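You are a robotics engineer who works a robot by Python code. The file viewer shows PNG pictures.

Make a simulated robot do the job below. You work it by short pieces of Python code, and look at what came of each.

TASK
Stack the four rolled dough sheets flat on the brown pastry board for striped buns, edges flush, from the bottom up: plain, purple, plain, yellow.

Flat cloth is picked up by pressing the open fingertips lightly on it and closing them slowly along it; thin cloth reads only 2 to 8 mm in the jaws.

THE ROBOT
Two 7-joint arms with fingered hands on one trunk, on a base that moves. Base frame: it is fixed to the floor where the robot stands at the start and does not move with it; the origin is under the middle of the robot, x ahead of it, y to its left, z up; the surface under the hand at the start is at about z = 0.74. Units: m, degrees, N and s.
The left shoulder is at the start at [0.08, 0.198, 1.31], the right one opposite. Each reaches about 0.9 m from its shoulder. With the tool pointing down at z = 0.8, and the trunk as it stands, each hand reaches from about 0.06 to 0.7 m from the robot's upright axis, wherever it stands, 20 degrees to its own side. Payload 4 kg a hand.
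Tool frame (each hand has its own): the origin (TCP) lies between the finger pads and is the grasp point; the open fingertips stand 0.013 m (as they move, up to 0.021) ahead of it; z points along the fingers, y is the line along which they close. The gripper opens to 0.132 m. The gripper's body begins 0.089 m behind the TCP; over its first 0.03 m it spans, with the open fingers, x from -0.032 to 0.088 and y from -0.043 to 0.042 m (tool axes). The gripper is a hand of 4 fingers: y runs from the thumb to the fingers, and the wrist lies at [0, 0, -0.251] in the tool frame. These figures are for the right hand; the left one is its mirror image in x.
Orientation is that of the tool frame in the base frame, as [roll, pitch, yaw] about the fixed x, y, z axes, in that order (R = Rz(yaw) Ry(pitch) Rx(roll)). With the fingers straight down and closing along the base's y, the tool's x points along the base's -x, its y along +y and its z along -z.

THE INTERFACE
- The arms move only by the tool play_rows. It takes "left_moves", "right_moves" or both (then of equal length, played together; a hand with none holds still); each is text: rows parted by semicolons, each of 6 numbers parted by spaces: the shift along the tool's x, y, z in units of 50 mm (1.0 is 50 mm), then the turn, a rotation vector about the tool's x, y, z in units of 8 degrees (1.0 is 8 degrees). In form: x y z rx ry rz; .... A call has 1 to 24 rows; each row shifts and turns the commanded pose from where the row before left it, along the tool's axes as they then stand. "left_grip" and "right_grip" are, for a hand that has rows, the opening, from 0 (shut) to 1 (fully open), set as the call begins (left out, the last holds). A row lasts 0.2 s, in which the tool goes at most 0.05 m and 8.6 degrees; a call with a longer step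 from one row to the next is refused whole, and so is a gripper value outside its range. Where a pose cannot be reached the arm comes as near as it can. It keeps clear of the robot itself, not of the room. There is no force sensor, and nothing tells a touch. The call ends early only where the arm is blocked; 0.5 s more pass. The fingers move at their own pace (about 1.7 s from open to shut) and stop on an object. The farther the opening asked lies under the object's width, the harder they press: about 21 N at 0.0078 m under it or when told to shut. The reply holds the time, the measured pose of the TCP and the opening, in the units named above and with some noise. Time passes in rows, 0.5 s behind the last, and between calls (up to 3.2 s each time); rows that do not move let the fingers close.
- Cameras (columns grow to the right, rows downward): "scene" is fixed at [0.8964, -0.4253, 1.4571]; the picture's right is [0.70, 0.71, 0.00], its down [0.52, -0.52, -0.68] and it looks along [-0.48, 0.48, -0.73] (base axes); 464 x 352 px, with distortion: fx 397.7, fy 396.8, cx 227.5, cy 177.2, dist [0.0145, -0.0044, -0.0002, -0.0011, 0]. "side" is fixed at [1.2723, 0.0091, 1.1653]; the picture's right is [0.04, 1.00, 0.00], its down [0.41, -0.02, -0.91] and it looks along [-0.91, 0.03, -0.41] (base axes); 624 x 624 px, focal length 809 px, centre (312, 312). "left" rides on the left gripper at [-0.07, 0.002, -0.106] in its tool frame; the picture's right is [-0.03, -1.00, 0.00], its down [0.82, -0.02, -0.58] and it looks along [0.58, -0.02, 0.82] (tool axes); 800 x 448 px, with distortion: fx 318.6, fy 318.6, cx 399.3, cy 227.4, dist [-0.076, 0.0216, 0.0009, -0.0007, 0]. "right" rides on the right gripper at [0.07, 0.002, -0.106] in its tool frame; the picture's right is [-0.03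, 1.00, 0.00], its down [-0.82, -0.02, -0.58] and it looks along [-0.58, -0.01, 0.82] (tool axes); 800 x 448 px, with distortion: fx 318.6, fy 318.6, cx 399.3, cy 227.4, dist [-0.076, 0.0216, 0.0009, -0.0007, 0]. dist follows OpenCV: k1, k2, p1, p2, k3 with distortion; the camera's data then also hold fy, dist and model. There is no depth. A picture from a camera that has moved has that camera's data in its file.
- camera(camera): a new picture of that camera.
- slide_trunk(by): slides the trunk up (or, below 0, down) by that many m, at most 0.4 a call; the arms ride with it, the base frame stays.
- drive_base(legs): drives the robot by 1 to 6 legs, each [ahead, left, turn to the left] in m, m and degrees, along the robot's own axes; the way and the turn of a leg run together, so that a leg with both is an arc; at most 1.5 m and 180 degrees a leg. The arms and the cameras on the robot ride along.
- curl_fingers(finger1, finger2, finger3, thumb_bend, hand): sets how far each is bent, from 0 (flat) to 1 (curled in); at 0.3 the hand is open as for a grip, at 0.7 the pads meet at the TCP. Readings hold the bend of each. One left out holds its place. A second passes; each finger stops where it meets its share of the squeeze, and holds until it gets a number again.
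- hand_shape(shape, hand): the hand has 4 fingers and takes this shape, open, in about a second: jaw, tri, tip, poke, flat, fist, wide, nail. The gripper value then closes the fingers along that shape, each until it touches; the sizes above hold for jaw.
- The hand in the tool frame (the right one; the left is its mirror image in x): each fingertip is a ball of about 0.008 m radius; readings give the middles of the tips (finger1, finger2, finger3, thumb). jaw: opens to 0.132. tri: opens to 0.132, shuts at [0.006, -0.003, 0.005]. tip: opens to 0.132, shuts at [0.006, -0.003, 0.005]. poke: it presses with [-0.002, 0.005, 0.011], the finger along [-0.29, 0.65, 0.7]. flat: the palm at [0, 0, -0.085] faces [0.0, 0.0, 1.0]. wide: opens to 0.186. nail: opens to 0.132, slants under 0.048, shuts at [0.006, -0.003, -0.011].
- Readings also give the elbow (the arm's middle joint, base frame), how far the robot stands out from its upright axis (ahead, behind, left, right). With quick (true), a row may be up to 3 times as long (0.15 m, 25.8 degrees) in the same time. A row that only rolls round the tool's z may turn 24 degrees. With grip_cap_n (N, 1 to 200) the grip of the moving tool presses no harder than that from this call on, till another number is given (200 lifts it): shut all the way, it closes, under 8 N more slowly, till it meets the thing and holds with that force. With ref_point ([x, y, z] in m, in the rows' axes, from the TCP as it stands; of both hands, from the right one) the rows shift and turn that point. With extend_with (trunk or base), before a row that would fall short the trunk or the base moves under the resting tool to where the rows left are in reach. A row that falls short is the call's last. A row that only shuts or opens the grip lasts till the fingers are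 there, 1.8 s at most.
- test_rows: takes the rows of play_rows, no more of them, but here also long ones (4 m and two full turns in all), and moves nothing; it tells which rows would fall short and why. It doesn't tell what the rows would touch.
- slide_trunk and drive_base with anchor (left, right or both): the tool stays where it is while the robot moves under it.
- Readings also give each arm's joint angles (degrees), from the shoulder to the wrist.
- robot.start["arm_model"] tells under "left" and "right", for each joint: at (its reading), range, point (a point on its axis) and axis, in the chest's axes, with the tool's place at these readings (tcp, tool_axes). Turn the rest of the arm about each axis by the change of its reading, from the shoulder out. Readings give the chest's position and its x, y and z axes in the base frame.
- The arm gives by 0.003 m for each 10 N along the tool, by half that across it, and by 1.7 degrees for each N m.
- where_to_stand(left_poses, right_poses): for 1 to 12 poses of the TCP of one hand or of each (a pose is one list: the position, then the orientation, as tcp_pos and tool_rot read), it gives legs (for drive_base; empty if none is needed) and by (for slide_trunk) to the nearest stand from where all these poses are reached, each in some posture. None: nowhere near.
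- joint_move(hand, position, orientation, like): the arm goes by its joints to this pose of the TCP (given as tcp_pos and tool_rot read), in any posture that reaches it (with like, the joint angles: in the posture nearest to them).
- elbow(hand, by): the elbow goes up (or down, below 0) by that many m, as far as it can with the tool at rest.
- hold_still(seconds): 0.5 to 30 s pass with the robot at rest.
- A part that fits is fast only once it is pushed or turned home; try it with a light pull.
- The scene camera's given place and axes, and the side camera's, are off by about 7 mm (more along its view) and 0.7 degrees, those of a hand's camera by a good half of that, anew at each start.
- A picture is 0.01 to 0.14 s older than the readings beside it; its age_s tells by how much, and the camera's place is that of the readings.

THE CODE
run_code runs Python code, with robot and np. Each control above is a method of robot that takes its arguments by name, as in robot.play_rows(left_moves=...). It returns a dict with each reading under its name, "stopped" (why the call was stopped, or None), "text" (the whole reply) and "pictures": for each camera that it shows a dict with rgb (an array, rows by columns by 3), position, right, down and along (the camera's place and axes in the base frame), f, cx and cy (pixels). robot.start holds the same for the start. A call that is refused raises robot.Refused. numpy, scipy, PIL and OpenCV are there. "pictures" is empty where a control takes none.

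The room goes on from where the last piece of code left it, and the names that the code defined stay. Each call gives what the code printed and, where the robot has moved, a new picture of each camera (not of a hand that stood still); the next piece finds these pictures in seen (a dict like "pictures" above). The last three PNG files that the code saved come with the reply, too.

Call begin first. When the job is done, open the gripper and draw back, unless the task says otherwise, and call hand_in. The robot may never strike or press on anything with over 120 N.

Request:
begin()

```text
The code runs in /workdir/runs/start0.
t: 0.0
left_tcp_pos: [0.352, 0.1666, 0.9456]
left_tool_rot: [179.9, 0.0, 179.9]
left_grip_width: 0.132
left_shape: jaw
left_bend: [0.3, 0.3, 0.3, 0.3]
left_fingertips: [[-0.0183, 0.074, 0.0043], [0.0177, 0.0739, 0.0054], [0.0176, -0.0737, 0.0049], [-0.0176, -0.0741, 0.0047]]
left_joint angles: [-6.4, -57.2, 90.1, 82.5, 114.0, 154.9, -149.6]
left_elbow: [0.0646, 0.1987, 1.0988]
right_tcp_pos: [0.359, -0.1459, 0.9673]
right_tool_rot: [-179.9, 0.0, -179.9]
right_grip_width: 0.1317
right_shape: jaw
right_bend: [0.3, 0.3, 0.3, 0.3]
right_fingertips: [[0.0181, 0.0741, 0.0049], [-0.0181, 0.0735, 0.0047], [-0.0179, -0.0736, 0.0048], [0.0183, -0.0742, 0.0051]]
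right_joint angles: [-10.4, -54.7, 94.2, 78.6, 105.8, 163.9, 26.2]
right_elbow: [0.0776, -0.1959, 1.1063]
trunk travel left (down, up): [-0.72, 0.12]
robot x, y, heading: [-0.0027, 0.0021, 0.1]
stands out: [0.445, 0.275, 0.275, 0.284]
chest position: [0.0013, -0.0003, 1.3099]
chest axes: [[1.0, 0.0, -0.0008], [0.0, 1.0, 0.0], [0.0008, 0.0, 1.0]]
at 0 s; pictures: scene, right, left, side
```

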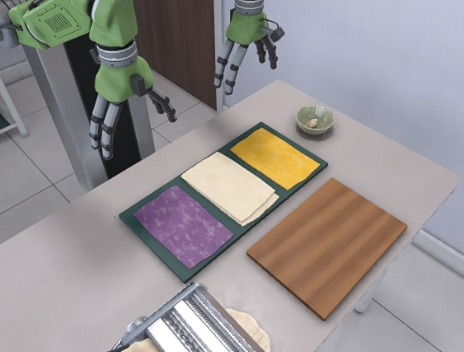

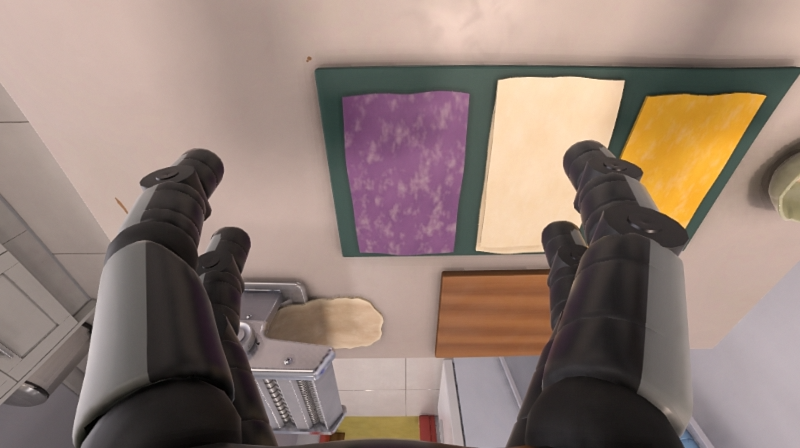

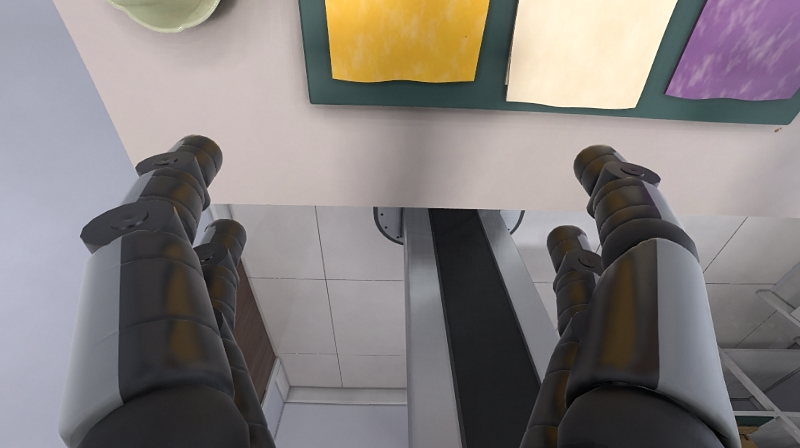

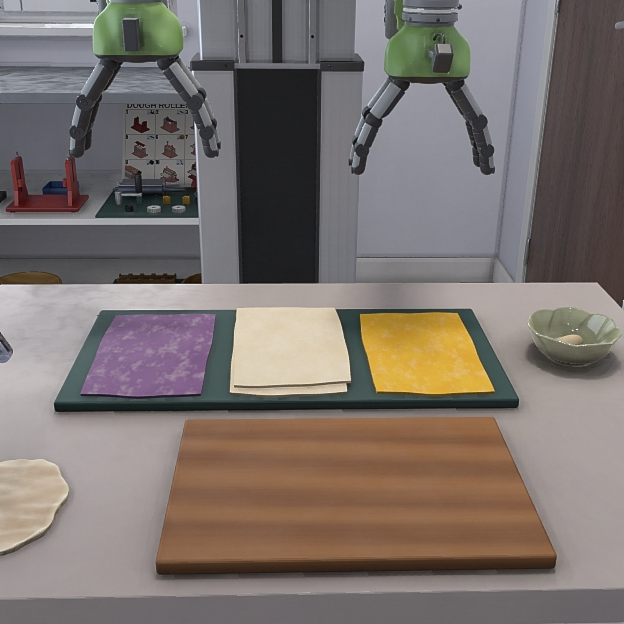

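```python
import numpy as np, cv2
from PIL import Image
print(robot.start.keys())
for k,v in robot.start['pictures'].items():
    print(k,{a:(b if a!='rgb' else b.shape) for a,b in v.items()})
print(robot.start['arm_model'])
P=robot.start['pictures']
Image.fromarray(P['side']['rgb'][280:600,30:600]).resize((1710,960),Image.LANCZOS).save('a.png')
Image.fromarray(P['scene']['rgb'][100:330,100:420]).resize((1280,920),Image.LANCZOS).save('b.png')
Image.fromarray(P['right']['rgb'][40:380,300:800]).resize((1500,1020),Image.LANCZOS).save('c.png')
```

```text
dict_keys(['stopped', 'text', 't', 'left_tcp_pos', 'left_tool_rot', 'left_grip_width', 'left_shape', 'left_bend', 'left_fingertips', 'left_joint angles', 'left_elbow', 'right_tcp_pos', 'right_tool_rot', 'right_grip_width', 'right_shape', 'right_bend', 'right_fingertips', 'right_joint angles', 'right_elbow', 'trunk travel left (down, up)', 'robot x, y, heading', 'stands out', 'chest position', 'chest axes', 'pictures', 'arm_model'])
scene {'position': array([ 0.8964, -0.4253,  1.4571]), 'right': array([0.7017, 0.7125, 0.    ]), 'down': array([ 0.5232, -0.5153, -0.6788]), 'along': array([-0.4836,  0.4763, -0.7344]), 'f': 397.7, 'cx': 227.5, 'cy': 177.2, 'fy': 396.8, 'dist': array([ 0.0145, -0.0044, -0.0002, -0.0011,  0.    ]), 'model': 'radial', 'age_s': 0.037, 'rgb': (352, 464, 3)}
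right {'position': array([ 0.2909, -0.145 ,  1.0747]), 'right': array([ 2.570e-02,  9.997e-01, -9.000e-04]), 'down': array([ 0.8164, -0.0205,  0.5771]), 'along': array([ 0.5769, -0.0156, -0.8167]), 'f': 318.6, 'cx': 399.3, 'cy': 227.4, 'fy': 318.6, 'dist': array([-0.076 ,  0.0216,  0.0009, -0.0007,  0.    ]), 'model': 'radial', 'age_s': 0.019, 'rgb': (448, 800, 3)}
left {'position': array([0.4201, 0.168 , 1.0502]), 'right': array([ 2.450e-02, -9.997e-01,  3.000e-04]), 'down': array([-0.8154, -0.0199,  0.5785]), 'along': array([-0.5783, -0.0144, -0.8157]), 'f': 318.6, 'cx': 399.3, 'cy': 227.4, 'fy': 318.6, 'dist': array([-0.076 ,  0.0216,  0.0009, -0.0007,  0.    ]), 'model': 'radial', 'age_s': 0.031, 'rgb': (448, 800, 3)}
side {'position': array([1.2723, 0.0091, 1.1653]), 'right': array([0.0379, 0.9993, 0.    ]), 'down': array([ 0.4084, -0.0155, -0.9127]), 'along': array([-0.912 ,  0.0346, -0.4087]), 'f': 808.8, 'cx': 312.0, 'cy': 312.0, 'age_s': 0.044, 'rgb': (624, 624, 3)}
{'left': {'at': [-6.44, -57.17, 90.14, 82.48, 114.0, 154.93, -149.56], 'range': [[-107.0, 107.0], [-66.0, 124.0], [-26.0, 95.0], [2.0, 147.0], [-164.0, 164.0], [-164.0, 164.0], [-172.0, 172.0]], 'point': [[0.0789, 0.1975, 0.1003], [0.079, 0.1975, 0.0002], [-0.0612, 0.2133, -0.0909], [0.0598, 0.1997, -0.2121], [0.1628, 0.1881, -0.2026], [0.3489, 0.167, -0.1133], [0.349, 0.167, -0.1833]], 'axis': [[-0.0008, 0.0, 1.0], [-0.1122, -0.9937, -0.0001], [-0.1122, -0.9937, -0.0001], [-0.1122, -0.9937, -0.0001], [-0.8969, 0.1014, -0.4304], [-0.7474, 0.4388, 0.4988], [-0.0015, 0.0005, 1.0]], 'slides': [False, False, False, False, False, False, False], 'tcp': [0.3492, 0.1669, -0.3647], 'tool_axes': [[-1.0, -0.0003, -0.0015], [-0.0003, 1.0, -0.0005], [0.0015, -0.0005, -1.0]]}, 'right': {'at': [-10.42, -54.73, 94.19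, 78.58, 105.82, 163.87, 26.24], 'range': [[-107.0, 107.0], [-66.0, 124.0], [-26.0, 95.0], [2.0, 147.0], [-164.0, 164.0], [-164.0, 164.0], [-172.0, 172.0]], 'point': [[0.0789, -0.1976, 0.1002], [0.079, -0.1976, 0.0002], [-0.0558, -0.2224, -0.0969], [0.0766, -0.198, -0.2035], [0.178, -0.1794, -0.1893], [0.3581, -0.1463, -0.0916], [0.3581, -0.1463, -0.1616]], 'axis': [[0.0008, 0.0, -1.0], [0.1808, -0.9835, 0.0001], [0.1808, -0.9835, 0.0001], [0.1808, -0.9835, 0.0001], [0.8676, 0.1596, 0.4709], [0.7771, 0.3829, -0.4995], [0.0009, 0.0001, -1.0]], 'slides': [False, False, False, False, False, False, False], 'tcp': [0.3583, -0.1462, -0.343], 'tool_axes': [[-1.0, 0.0, -0.0009], [0.0, 1.0, 0.0001], [0.0009, 0.0001, -1.0]]}}
at 0 s; pictures: a.png, b.png, c.png
```

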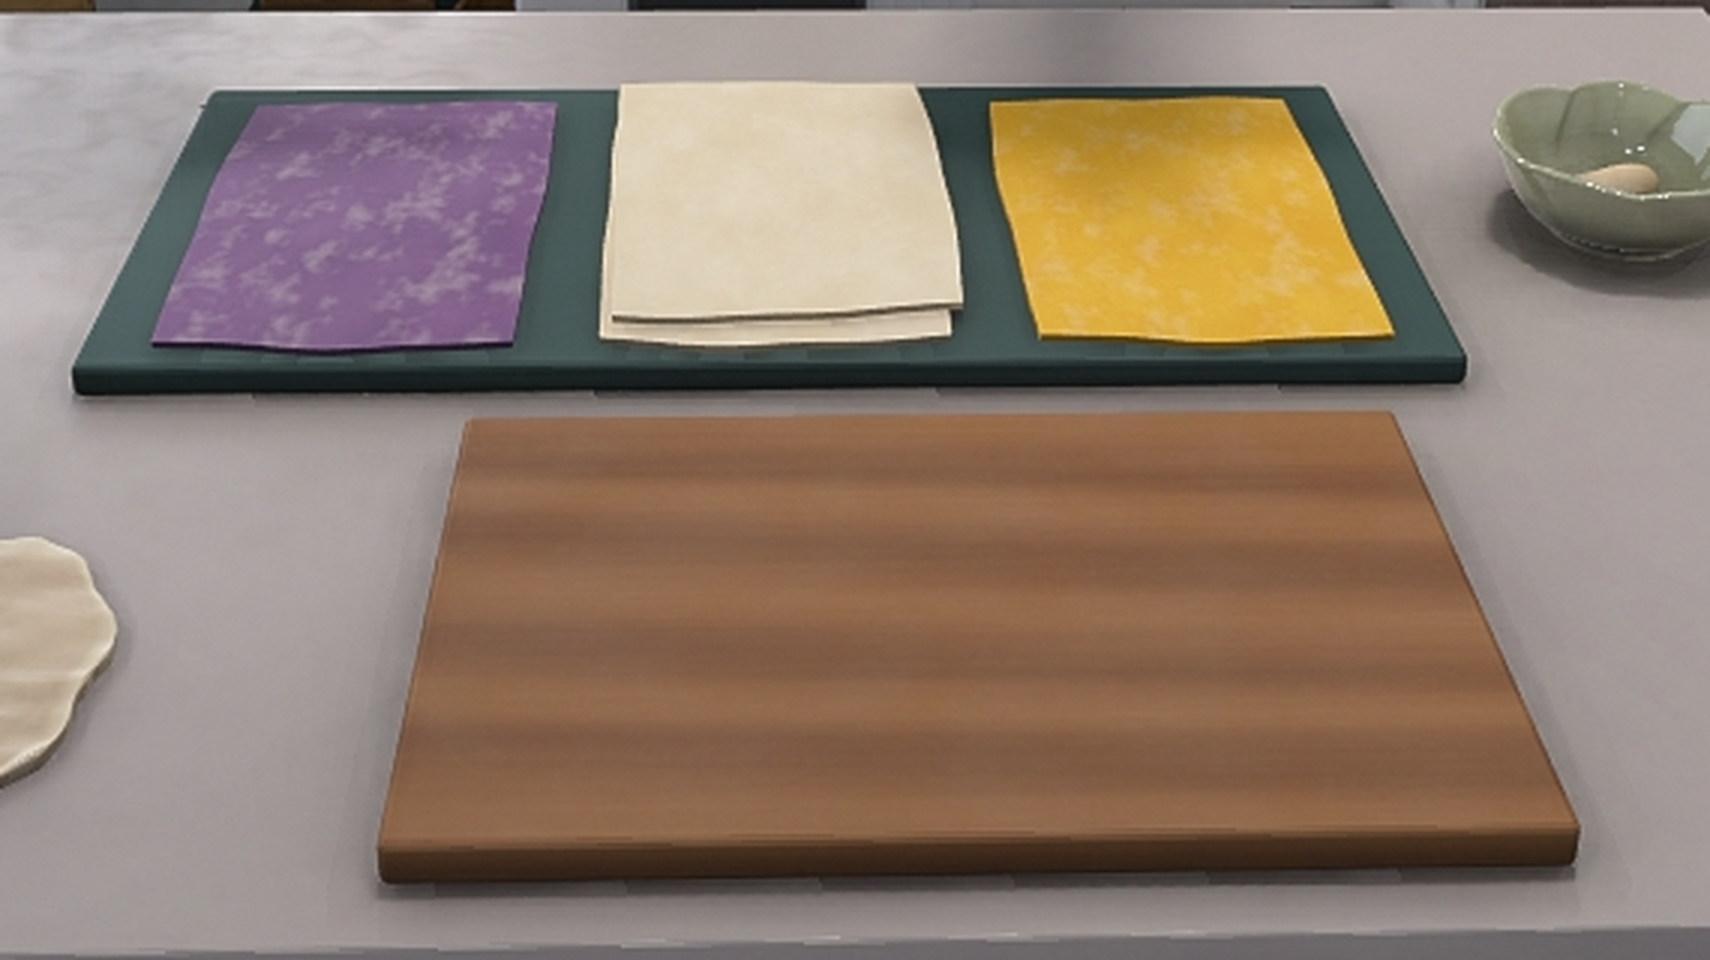

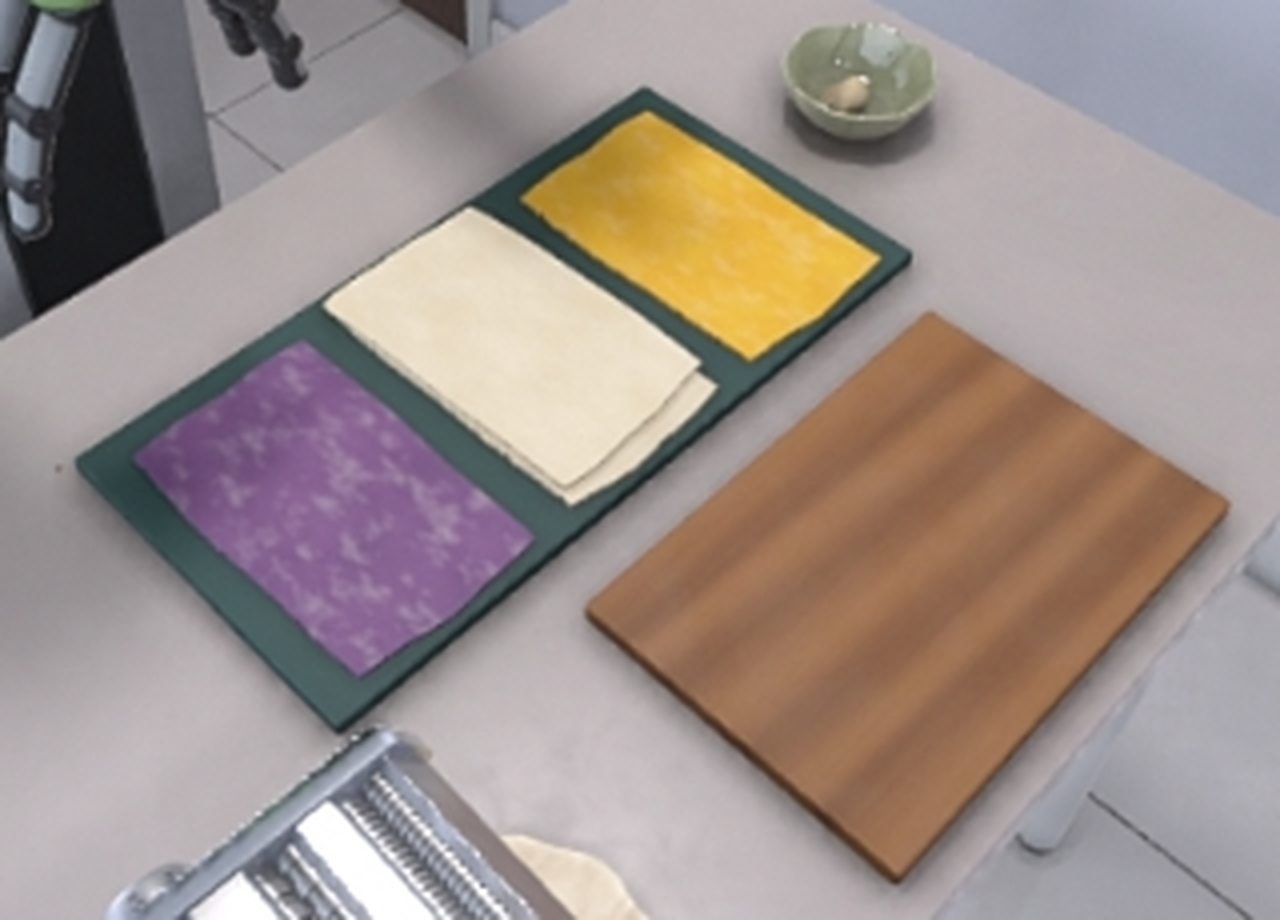

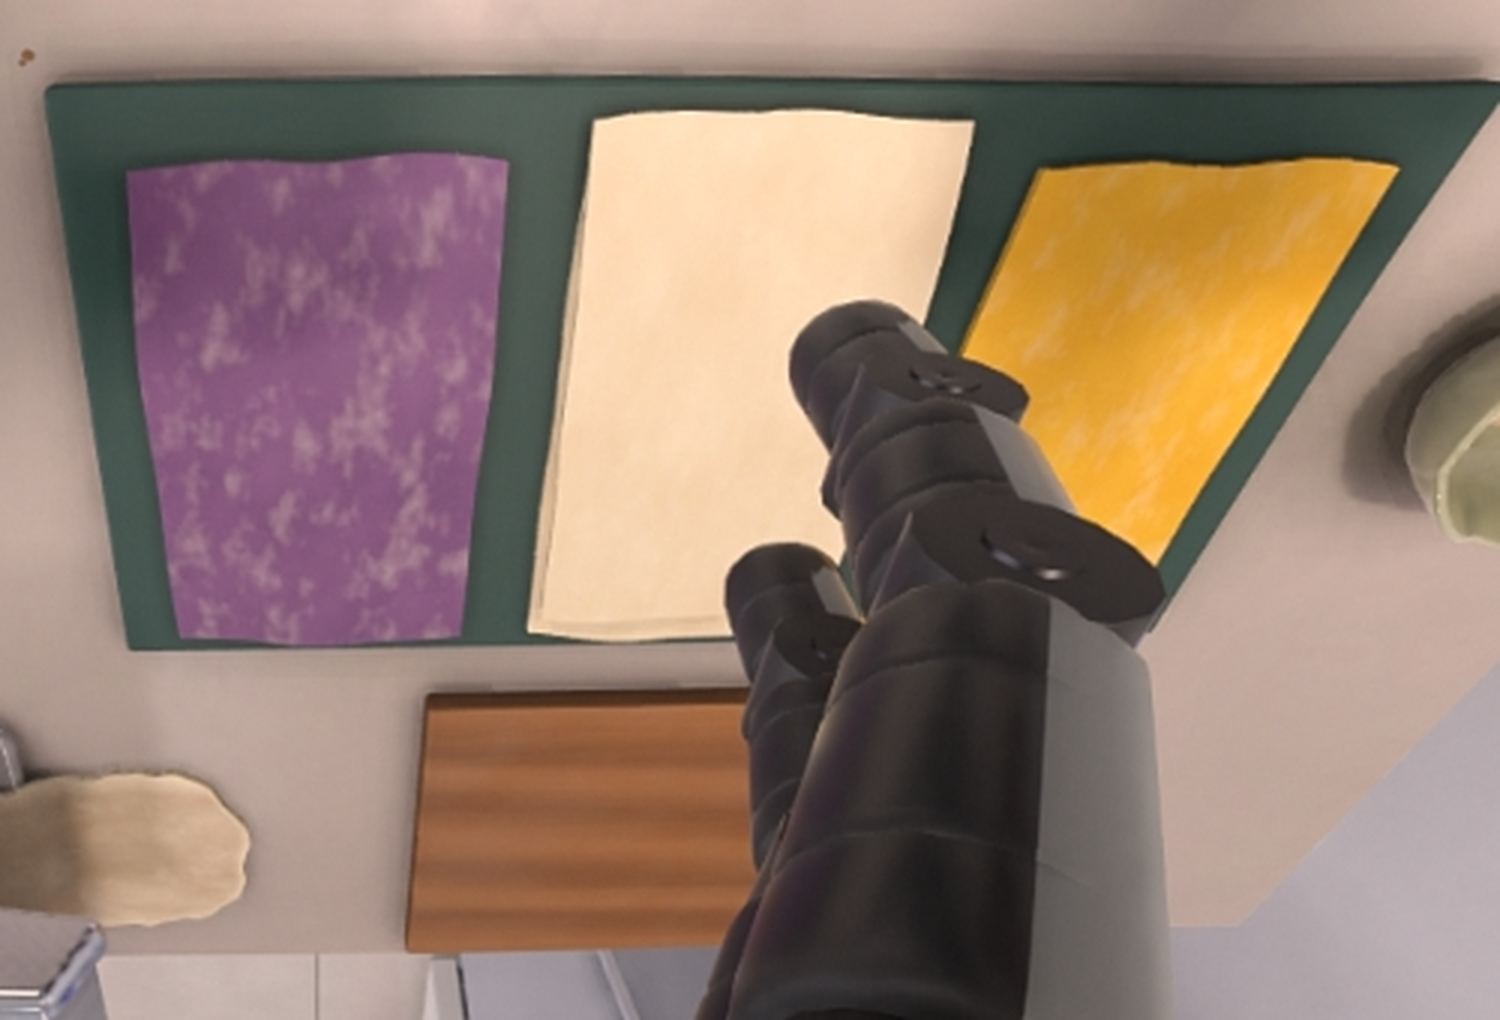

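```python
def ray(c,u,v):
    K=np.array([[c['f'],0,c['cx']],[0,c.get('fy',c['f']),c['cy']],[0,0,1.]])
    d=c.get('dist',np.zeros(5))
    p=cv2.undistortPointsIter(np.array([[[u,v]]],float),K,np.array(d,float),None,None,(cv2.TERM_CRITERIA_COUNT|cv2.TERM_CRITERIA_EPS,50,1e-9))[0,0]
    r=np.array(c['right'])*p[0]+np.array(c['down'])*p[1]+np.array(c['along'])
    return np.array(c['position'],float),r/np.linalg.norm(r)
def onz(c,u,v,z):
    o,r=ray(c,u,v); return o+r*(z-o[2])/r[2]
def proj(c,X):
    X=np.atleast_2d(np.array(X,float))-c['position']
    R=np.array([c['right'],c['down'],c['along']])
    K=np.array([[c['f'],0,c['cx']],[0,c.get('fy',c['f']),c['cy']],[0,0,1.]])
    p,_=cv2.projectPoints((X@R.T).reshape(-1,1,3),np.zeros(3),np.zeros(3),K,np.array(c.get('dist',np.zeros(5)),float))
    return p.reshape(-1,2)
def tri(obs):
    A=np.zeros((3,3));b=np.zeros(3)
    rs=[ray(*o) for o in obs]
    for o,r in rs:
        M=np.eye(3)-np.outer(r,r);A+=M;b+=M@o
    X=np.linalg.solve(A,b)
    return X,[round(float(np.linalg.norm(np.cross(X-o,r)))*1000,1) for o,r in rs]
S=lambda x,y:(P['side'],30+(x+.5)/3-.5,280+(y+.5)/3-.5)
C=lambda x,y:(P['scene'],100+(x+.5)/4-.5,100+(y+.5)/4-.5)
Rr=lambda x,y:(P['right'],300+(x+.5)/3-.5,40+(y+.5)/3-.5)
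L=lambda x,y:(P['left'],x,y)
pts={
'pu_n-':[S(258,105),C(135,458),Rr(127,172)],
'pu_n+':[S(557,102),C(305,340),Rr(508,161),L(666,95)],
'pu_f-':[S(152,343),C(360,677),Rr(180,637)],
'pu_f+':[S(514,342),C(535,540),Rr(462,636)],
'pl_n-':[S(621,85),C(324,305),Rr(594,121),L(637,106)],
'pl_n+':[S(916,85),C(472,207),Rr(974,122),L(506,100)],
'pl_f-':[S(612,316),C(562,486),Rr(543,618)],
'pl_f+':[S(962,303),C(701,363)],
'pl2_f-':[S(599,337),C(572,505),Rr(528,631)],
'pl2_f+':[S(951,333),C(718,386)],
'ye_n-':[S(990,102),C(520,199),Rr(1038,170),L(475,81)],
'ye_n+':[S(1283,100),C(648,110),Rr(1399,167),L(332,78)],
'ye_f-':[S(1039,335),C(752,360)],
'ye_f+':[S(1393,333),C(881,259)],
'mat_n-':[S(212,93),C(77,461),Rr(47,92)],
'mat_n+':[S(1326,87),C(646,87),L(309,102)],
'mat_f-':[S(73,369),C(338,724),Rr(129,650)],
'mat_f+':[S(1467,354),C(912,255)],
'bd_n-':[S(467,421),C(586,609),Rr(427,710)],
'bd_n+':[S(1393,412),C(931,311)],
'bd_f-':[S(378,848),C(898,873),Rr(406,951)],
'bd_f+':[S(1580,826),C(1229,502)],
}
for k,o in pts.items():
    X,e=tri(o); print(k,X.round(4),e, [onz(*a,0.752).round(3)[:2].tolist() for a in o])
```

```text
pu_n- [ 0.3634 -0.1983  0.7562] [2.7, 4.6, 4.5] [[0.349, -0.2], [0.365, -0.195], [0.362, -0.203]]
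pu_n+ [ 0.3641 -0.0766  0.7561] [2.3, 3.3, 4.9, 2.0] [[0.351, -0.076], [0.363, -0.072], [0.361, -0.08], [0.365, -0.081]]
pu_f- [ 0.5555 -0.1993  0.756 ] [2.7, 3.4, 4.5] [[0.545, -0.2], [0.557, -0.196], [0.557, -0.204]]
pu_f+ [ 0.5589 -0.0781  0.7549] [3.1, 2.2, 3.3] [[0.549, -0.077], [0.56, -0.076], [0.56, -0.081]]
pl_n- [ 0.3524 -0.0513  0.7582] [2.5, 2.8, 5.2, 3.1] [[0.334, -0.051], [0.349, -0.046], [0.349, -0.053], [0.354, -0.057]]
pl_n+ [0.352  0.0719 0.7562] [1.7, 2.7, 3.9, 2.4] [[0.339, 0.074], [0.35, 0.077], [0.35, 0.072], [0.353, 0.069]]
pl_f- [ 0.5469 -0.045   0.7583] [2.1, 1.7, 3.0] [[0.533, -0.044], [0.545, -0.04], [0.551, -0.046]]
pl_f+ [0.544  0.0759 0.7605] [0.4, 0.4] [[0.528, 0.078], [0.54, 0.082]]
pl2_f- [ 0.5572 -0.0491  0.7553] [2.7, 2.6, 3.8] [[0.547, -0.048], [0.558, -0.046], [0.558, -0.052]]
pl2_f+ [0.5614 0.0708 0.7588] [0.4, 0.4] [[0.549, 0.072], [0.558, 0.075]]
ye_n- [0.3667 0.1012 0.7541] [2.2, 2.1, 3.6, 1.9] [[0.357, 0.103], [0.366, 0.105], [0.364, 0.099], [0.368, 0.1]]
ye_n+ [0.3659 0.2249 0.7538] [1.4, 2.3, 2.6, 1.8] [[0.36, 0.225], [0.365, 0.229], [0.364, 0.224], [0.367, 0.225]]
ye_f- [0.5621 0.1006 0.7578] [0.3, 0.3] [[0.551, 0.102], [0.559, 0.105]]
ye_f+ [0.5654 0.2203 0.7583] [0.1, 0.1] [[0.555, 0.223], [0.562, 0.226]]
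mat_n- [ 0.3394 -0.2214  0.7518] [1.8, 4.7, 4.4] [[0.336, -0.221], [0.344, -0.219], [0.337, -0.225]]
mat_n+ [0.3465 0.2472 0.7517] [1.1, 0.2, 1.1] [[0.347, 0.246], [0.347, 0.247], [0.347, 0.248]]
mat_f- [ 0.5656 -0.2231  0.7526] [2.3, 3.9, 4.8] [[0.562, -0.222], [0.568, -0.221], [0.564, -0.228]]
mat_f+ [0.574  0.2428 0.7536] [1.1, 1.1] [[0.57, 0.245], [0.574, 0.243]]
bd_n- [ 0.6058 -0.0894  0.7528] [3.7, 3.1, 4.6] [[0.6, -0.087], [0.608, -0.088], [0.604, -0.094]]
bd_n+ [0.6114 0.2091 0.7554] [0.2, 0.2] [[0.606, 0.211], [0.61, 0.212]]
bd_f- [ 0.8019 -0.0905  0.7531] [3.0, 3.0, 4.9] [[0.798, -0.089], [0.804, -0.088], [0.8, -0.095]]
bd_f+ [0.8064 0.2074 0.7555] [0.7, 0.7] [[0.802, 0.21], [0.806, 0.21]]
at 0 s; pictures: none, as the robot has not moved
```

```python
import time
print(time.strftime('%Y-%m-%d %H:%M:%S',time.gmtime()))
print('table edge',onz(P['left'],400,207,0.74),onz(P['left'],750,217,0.74),onz(P['left'],210,204,0.74))
print('column', tri([(P['side'],235,68),(P['scene'],40,20)]))
Z='0 0 0 0 0 0'
for g in [0.8,0.6,0.5,0.4,0.3,0.2,0.1,0.05,0.0]:
    r=robot.play_rows(right_moves=Z,right_grip=g,left_moves=Z,left_grip=g)
    print(g,r['t'],r['right_grip_width'],r['right_bend'],r['right_fingertips'],r['right_tcp_pos'],list(r['pictures'].keys()))
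print(r['text'])
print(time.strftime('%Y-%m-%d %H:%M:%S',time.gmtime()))
```

```text
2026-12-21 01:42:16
table edge [0.22875818 0.16242521 0.74      ] [ 0.22729202 -0.27429012  0.74      ] [0.22830364 0.38304483 0.74      ]
column (array([-0.14744483, -0.06920837,  0.98068024]), [3.0, 3.0])
0.8 2.1 0.103 [0.38, 0.38, 0.38, 0.39] [[0.0181, 0.0593, 0.0047], [-0.0181, 0.0599, 0.0047], [-0.0178, -0.06, 0.0049], [0.0175, -0.0612, 0.0055]] [0.3572, -0.1461, 0.9669] []
0.6 3.5 0.0796 [0.46, 0.46, 0.46, 0.46] [[0.0181, 0.0466, 0.0057], [-0.0181, 0.0472, 0.0057], [-0.0184, -0.0468, 0.0063], [0.0186, -0.048, 0.0068]] [0.3572, -0.1461, 0.9668] []
0.5 4.7 0.0638 [0.51, 0.51, 0.51, 0.5] [[0.0171, 0.0396, 0.0043], [-0.0187, 0.0402, 0.0046], [-0.018, -0.0398, 0.0047], [0.0176, -0.04, 0.0052]] [0.3572, -0.1461, 0.9668] []
0.4 5.8 0.0519 [0.55, 0.55, 0.55, 0.54] [[0.0179, 0.0332, 0.0049], [-0.0179, 0.0329, 0.0044], [-0.0171, -0.0325, 0.005], [0.0177, -0.0339, 0.0052]] [0.3572, -0.1461, 0.9668] []
0.3 6.8 0.0374 [0.59, 0.59, 0.59, 0.59] [[0.0181, 0.0276, 0.0049], [-0.0176, 0.027, 0.0046], [-0.0173, -0.0261, 0.0057], [0.0178, -0.0276, 0.0065]] [0.3572, -0.1461, 0.9668] []
0.2 8.1 0.0265 [0.62, 0.62, 0.62, 0.62] [[0.0188, 0.0209, 0.0055], [-0.0181, 0.021, 0.0052], [-0.0179, -0.0203, 0.0053], [0.0178, -0.0205, 0.0044]] [0.3572, -0.1461, 0.9668] []
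0.1 9.3 0.0129 [0.68, 0.68, 0.68, 0.66] [[0.0178, 0.0123, 0.0048], [-0.0181, 0.0131, 0.0045], [-0.018, -0.0133, 0.0052], [0.0184, -0.0139, 0.005]] [0.3572, -0.1461, 0.9668] []
0.05 10.4 0.0053 [0.71, 0.71, 0.71, 0.68] [[0.0181, 0.0052, 0.0038], [-0.0182, 0.0074, 0.0038], [-0.0178, -0.0071, 0.0039], [0.018, -0.0092, 0.0042]] [0.3572, -0.1461, 0.9668] []
0.0 11.3 0.0002 [0.71, 0.71, 0.71, 0.7] [[0.0186, 0.0049, 0.0053], [-0.018, 0.0052, 0.0045], [-0.0177, -0.0043, 0.0048], [0.0183, -0.0048, 0.0051]] [0.3572, -0.1461, 0.9668] []
t: 11.3
left_tcp_pos: [0.3515, 0.1668, 0.9456]
left_tool_rot: [179.9, 0.0, 179.9]
left_grip_width: 0.0002
left_shape: jaw
left_bend: [0.71, 0.71, 0.71, 0.7]
left_fingertips: [[-0.0179, 0.0064, 0.0043], [0.0181, 0.0047, 0.0055], [0.0181, -0.0047, 0.0058], [-0.0185, -0.0048, 0.005]]
left_joint angles: [-6.4, -57.3, 90.2, 82.5, 114.0, 154.9, -149.6]
left_elbow: [0.0619, 0.1975, 1.0983]
right_tcp_pos: [0.3572, -0.1461, 0.9668]
right_tool_rot: [-179.9, -0.1, -179.9]
right_grip_width: 0.0002
right_shape: jaw
right_bend: [0.71, 0.71, 0.71, 0.7]
right_fingertips: [[0.0186, 0.0049, 0.0053], [-0.018, 0.0052, 0.0045], [-0.0177, -0.0043, 0.0048], [0.0183, -0.0048, 0.0051]]
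right_joint angles: [-10.4, -55.0, 94.5, 78.5, 105.7, 164.0, 26.1]
right_elbow: [0.0776, -0.1959, 1.1063]
left joints allow a turn about the tool's z of: [20.0, -330.0]
right joints allow a turn about the tool's z of: [140.0, -200.0]
trunk travel left (down, up): [-0.72, 0.12]
robot x, y, heading: [-0.0027, 0.0021, 0.1]
stands out: [0.445, 0.275, 0.275, 0.284]
chest position: [0.0013, -0.0003, 1.3099]
chest axes: [[1.0, 0.0, -0.0008], [0.0, 1.0, 0.0], [0.0008, 0.0, 1.0]]
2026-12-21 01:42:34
at 11 s; pictures: scene, right, left, side
```

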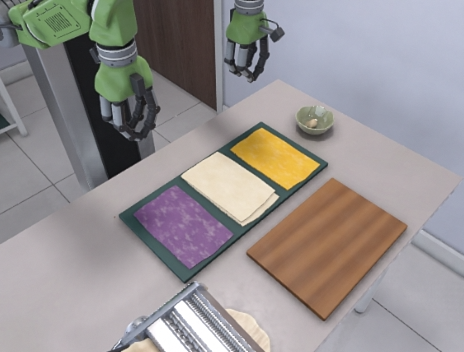

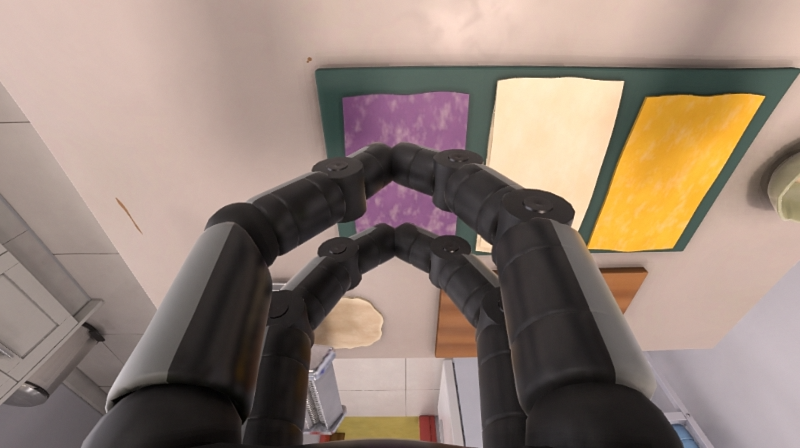

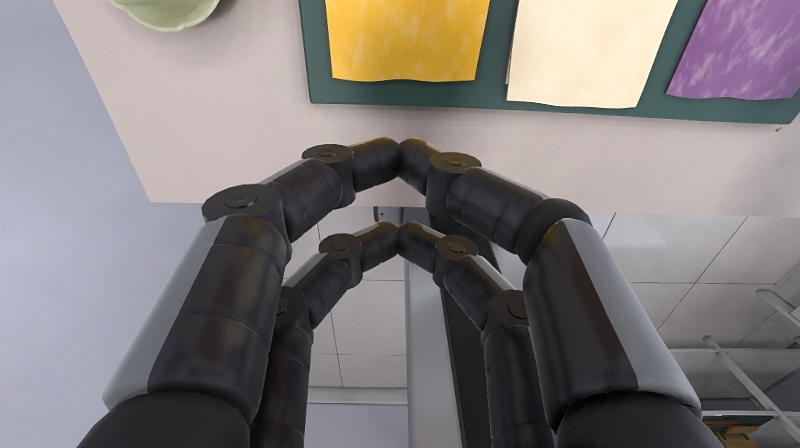

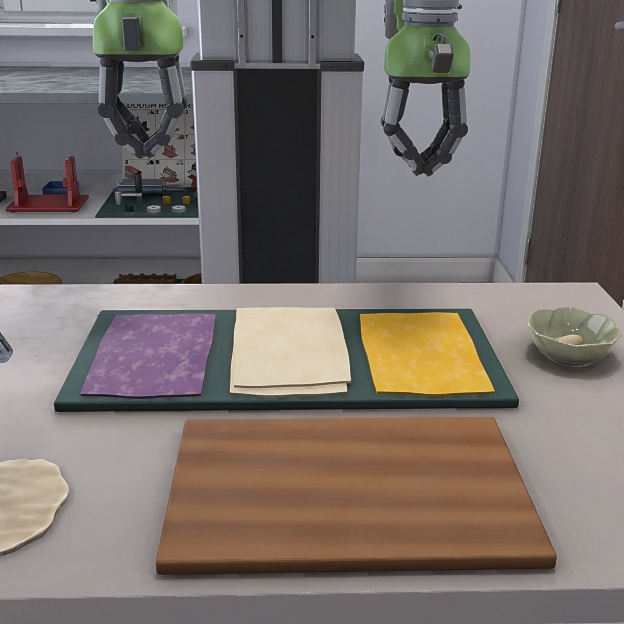

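```python
from scipy.spatial.transform import Rotation as Rot, Slerp
st={'r':r}
def RM(rpy): return Rot.from_euler('xyz',rpy,degrees=True).as_matrix()
D0=np.diag([-1.,1,-1])
def Rz(a): return Rot.from_euler('z',a,degrees=True).as_matrix()
def Ry(a): return Rot.from_euler('y',a,degrees=True).as_matrix()
def Rx(a): return Rot.from_euler('x',a,degrees=True).as_matrix()
def down(psi): return Rz(psi)@D0
def meas(h,r=None):
    r=r or st['r']; return np.array(r[h+'_tcp_pos']),RM(r[h+'_tool_rot'])
cmd={}
def sync(h): cmd[h]=meas(h)
def rows_for(start,poses):
    p,R=start; out=[]
    for p2,R2 in poses:
        d=R.T@(np.array(p2)-p)/0.05
        w=Rot.from_matrix(R.T@R2).as_rotvec(degrees=True)/8
        out.append(' '.join('%.5f'%a for a in list(d)+list(w)))
        p,R=np.array(p2),R2
    return out
def interp(a,b,step=0.03,astep=6,n=None):
    (p,R),(p2,R2)=a,b; p2=np.array(p2,float)
    w=Rot.from_matrix(R.T@R2).as_rotvec()
    if n is None: n=max(1,int(np.ceil(np.linalg.norm(p2-p)/step-1e-6)),int(np.ceil(np.degrees(np.linalg.norm(w))/astep-1e-6)))
    return [(p+(p2-p)*i/n,R@Rot.from_rotvec(w*i/n).as_matrix()) for i in range(1,n+1)]
def play(paths,grip=None,**kw):
    # paths: {hand:[(p,R),...]} of equal length
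    n=len(next(iter(paths.values())))
    for i in range(0,n,24):
        a=dict(kw)
        for h,ps in paths.items():
            a[h+'_moves']='; '.join(rows_for(cmd[h],ps[i:i+24]))
            if grip and h in grip and i==0: a[h+'_grip']=grip[h]
        r=robot.play_rows(**a); st['r']=r
        if r['stopped']:
            print('STOPPED',r['stopped']); print(r['text'])
            for h in paths: sync(h)
            raise RuntimeError('stopped')
        for h,ps in paths.items():
            q=ps[i:i+24][-1]; cmd[h]=(np.array(q[0],float),q[1])
    return r
def go(h,p=None,R=None,step=0.03,astep=6,grip=None,n=None,**kw):
    p=cmd[h][0] if p is None else np.array(p,float); R=cmd[h][1] if R is None else R
    return play({h:interp(cmd[h],(p,R),step,astep,n)},{h:grip} if grip is not None else None,**kw)
def err(h):
    p,R=meas(h); return ((p-cmd[h][0])*1000).round(1), Rot.from_matrix(R@cmd[h][1].T).as_rotvec(degrees=True).round(2)
def cam(n):
    r=robot.camera(camera=n); return r['pictures'][n]
r=robot.play_rows(right_moves=Z,right_grip=1,left_moves=Z,left_grip=1)
r=robot.drive_base(legs=[[0.10,0,0]]); st['r']=r
print(r['text'])
for i in range(3):
    r=robot.hold_still(seconds=0.5); print(r['left_tcp_pos'],r['left_tool_rot'],r['right_tcp_pos'],r['right_tool_rot'])
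st['r']=r
sync('left');sync('right')
r=robot.camera(camera='left'); print(r.keys())
```

```text
t: 14.5
left_tcp_pos: [0.4531, 0.1682, 0.9449]
left_tool_rot: [179.9, -0.1, 179.9]
left_grip_width: 0.1313
left_shape: jaw
left_bend: [0.3, 0.3, 0.3, 0.3]
left_fingertips: [[-0.0182, 0.0738, 0.0046], [0.018, 0.0738, 0.0051], [0.0178, -0.0743, 0.0051], [-0.0182, -0.075, 0.005]]
left_joint angles: [-6.4, -57.5, 90.3, 82.6, 113.9, 155.0, -149.7]
left_elbow: [0.1649, 0.1992, 1.0969]
right_tcp_pos: [0.4614, -0.1475, 0.9665]
right_tool_rot: [-179.9, -0.1, -179.9]
right_grip_width: 0.1316
right_shape: jaw
right_bend: [0.3, 0.3, 0.3, 0.3]
right_fingertips: [[0.0179, 0.0744, 0.0053], [-0.0178, 0.0742, 0.0053], [-0.0182, -0.074, 0.0049], [0.0177, -0.0751, 0.0057]]
right_joint angles: [-10.4, -55.1, 94.6, 78.6, 105.7, 164.0, 26.1]
right_elbow: [0.1767, -0.1953, 1.1101]
trunk travel left (down, up): [-0.72, 0.12]
robot x, y, heading: [0.1011, -0.0018, 0.2]
stands out: [0.445, 0.275, 0.275, 0.284]
chest position: [0.1029, -0.0003, 1.311]
chest axes: [[1.0, 0.0, -0.0015], [0.0, 1.0, 0.0], [0.0015, 0.0, 1.0]]
[0.4526, 0.1682, 0.9448] [179.9, -0.1, 179.9] [0.461, -0.1475, 0.9665] [-179.9, -0.1, -179.9]
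[0.4512, 0.1657, 0.9449] [179.9, 0.0, 179.9] [0.4606, -0.1467, 0.9676] [-179.9, -0.1, -179.9]
[0.4511, 0.1657, 0.9449] [179.9, 0.0, 179.9] [0.4606, -0.1467, 0.9675] [-179.9, -0.1, -179.9]
dict_keys(['stopped', 'text', 'taken', 'pictures'])
at 16 s; pictures: scene, right, left, side
```

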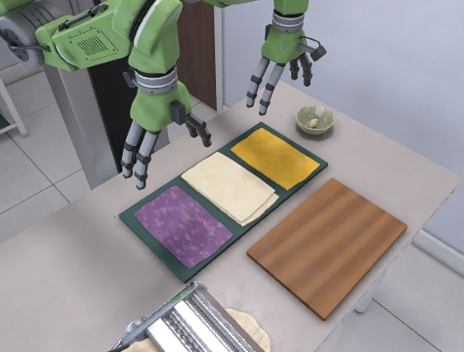

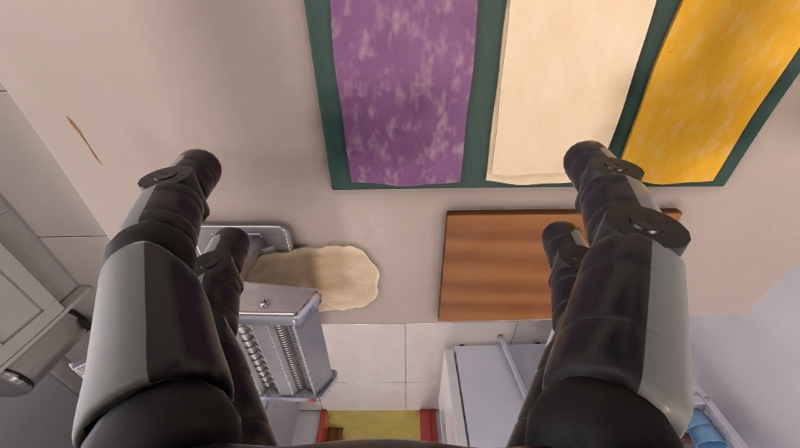

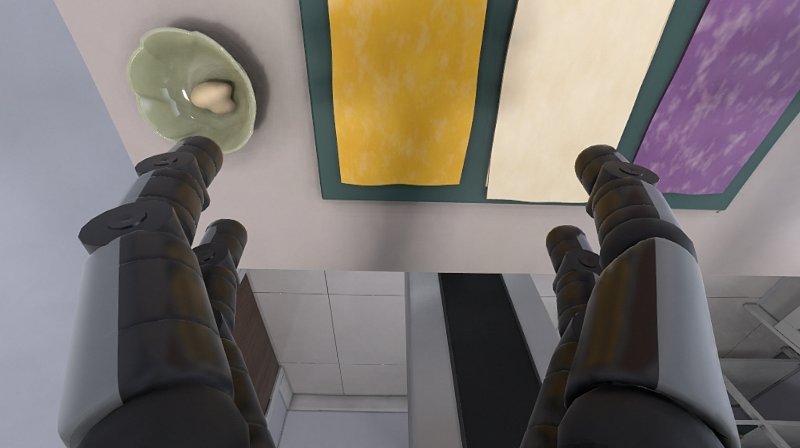

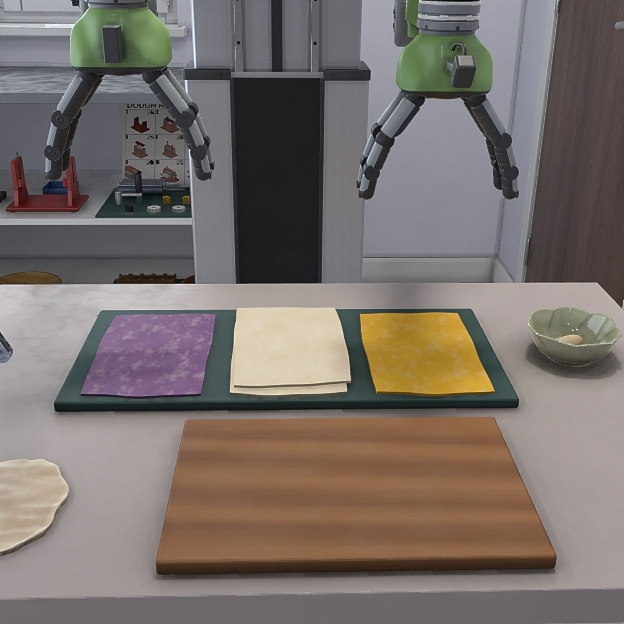

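```python
CAMOFF={'right':np.array([0.07,0.002,-0.106]),'left':np.array([-0.07,0.002,-0.106])}
def viewpose(h,cpos,psi,th):
    R=down(psi)@Ry(th if h=='right' else -th)
    return np.array(cpos)-R@CAMOFF[h],R
views=[]
def snap(h,save=None):
    r=robot.hold_still(seconds=0.5); st['r']=r
    c=cam(h); c=dict(c); c['cmd']=(cmd[h][0].copy(),cmd[h][1].copy()); c['meas']=meas(h); c['hand']=h
    views.append(c)
    if save: Image.fromarray(c['rgb']).resize((1600,896),Image.LANCZOS).save(save)
    print(len(views)-1,h,cmd[h][0].round(4),err(h))
    return c
go('left',[0.40,0.36,1.0])
p,R=viewpose('right',[0.42,0.01,1.03],0,20); print(p)
go('right',p,R); snap('right','a.png')
p,R=viewpose('right',[0.58,0.04,1.03],0,10); print(p)
go('right',p,R); snap('right','b.png')
p,R=viewpose('right',[0.46,-0.07,1.03],90,15); print(p)
go('right',p,R); snap('right','c.png')
print(st['r']['text'])
```

```text
[0.44952435 0.008      0.90645117]
0 right [0.4495 0.008  0.9065] (array([  10.1, -137.7,   54. ]), array([  0.02, -17.9 ,   0.1 ]))
[0.63052984 0.038      0.91345501]
1 right [0.6305 0.038  0.9135] (array([  -1.3, -136.6,  108. ]), array([  0.1, -18.1,  -0. ]))
[ 0.462      -0.02982001  0.90949453]
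2 right [ 0.462  -0.0298  0.9095] (array([   8.1, -135.9,   55.6]), array([ -0.19, -18.09,  -0.21]))
t: 25.2
left_tcp_pos: [0.437, 0.2221, 0.9613]
left_tool_rot: [179.9, 0.0, 179.9]
left_grip_width: 0.1313
left_shape: jaw
left_bend: [0.3, 0.3, 0.3, 0.3]
left_fingertips: [[-0.0182, 0.0738, 0.0046], [0.018, 0.0738, 0.0051], [0.0178, -0.0743, 0.0051], [-0.0182, -0.075, 0.005]]
left_joint angles: [5.6, -64.0, 96.3, 85.4, 107.1, 162.6, -168.5]
left_elbow: [0.1486, 0.1957, 1.104]
right_tcp_pos: [0.4701, -0.1657, 0.9651]
right_tool_rot: [-161.3, -14.4, -95.0]
right_grip_width: 0.1316
right_shape: jaw
right_bend: [0.3, 0.3, 0.3, 0.3]
right_fingertips: [[0.0179, 0.0744, 0.0053], [-0.0178, 0.0742, 0.0053], [-0.0182, -0.074, 0.0049], [0.0177, -0.0751, 0.0057]]
right_joint angles: [-24.4, -61.3, 84.1, 96.7, 105.0, 138.3, -34.8]
right_elbow: [0.135, -0.2157, 1.078]
trunk travel left (down, up): [-0.709, 0.131]
robot x, y, heading: [0.1008, -0.0018, 0.2]
stands out: [0.453, 0.275, 0.305, 0.332]
chest position: [0.1032, -0.0001, 1.3]
chest axes: [[1.0, 0.0, -0.0005], [0.0, 1.0, 0.0], [0.0005, 0.0, 1.0]]
at 25 s; pictures: scene, right, left, side, a.png, b.png, c.png
```

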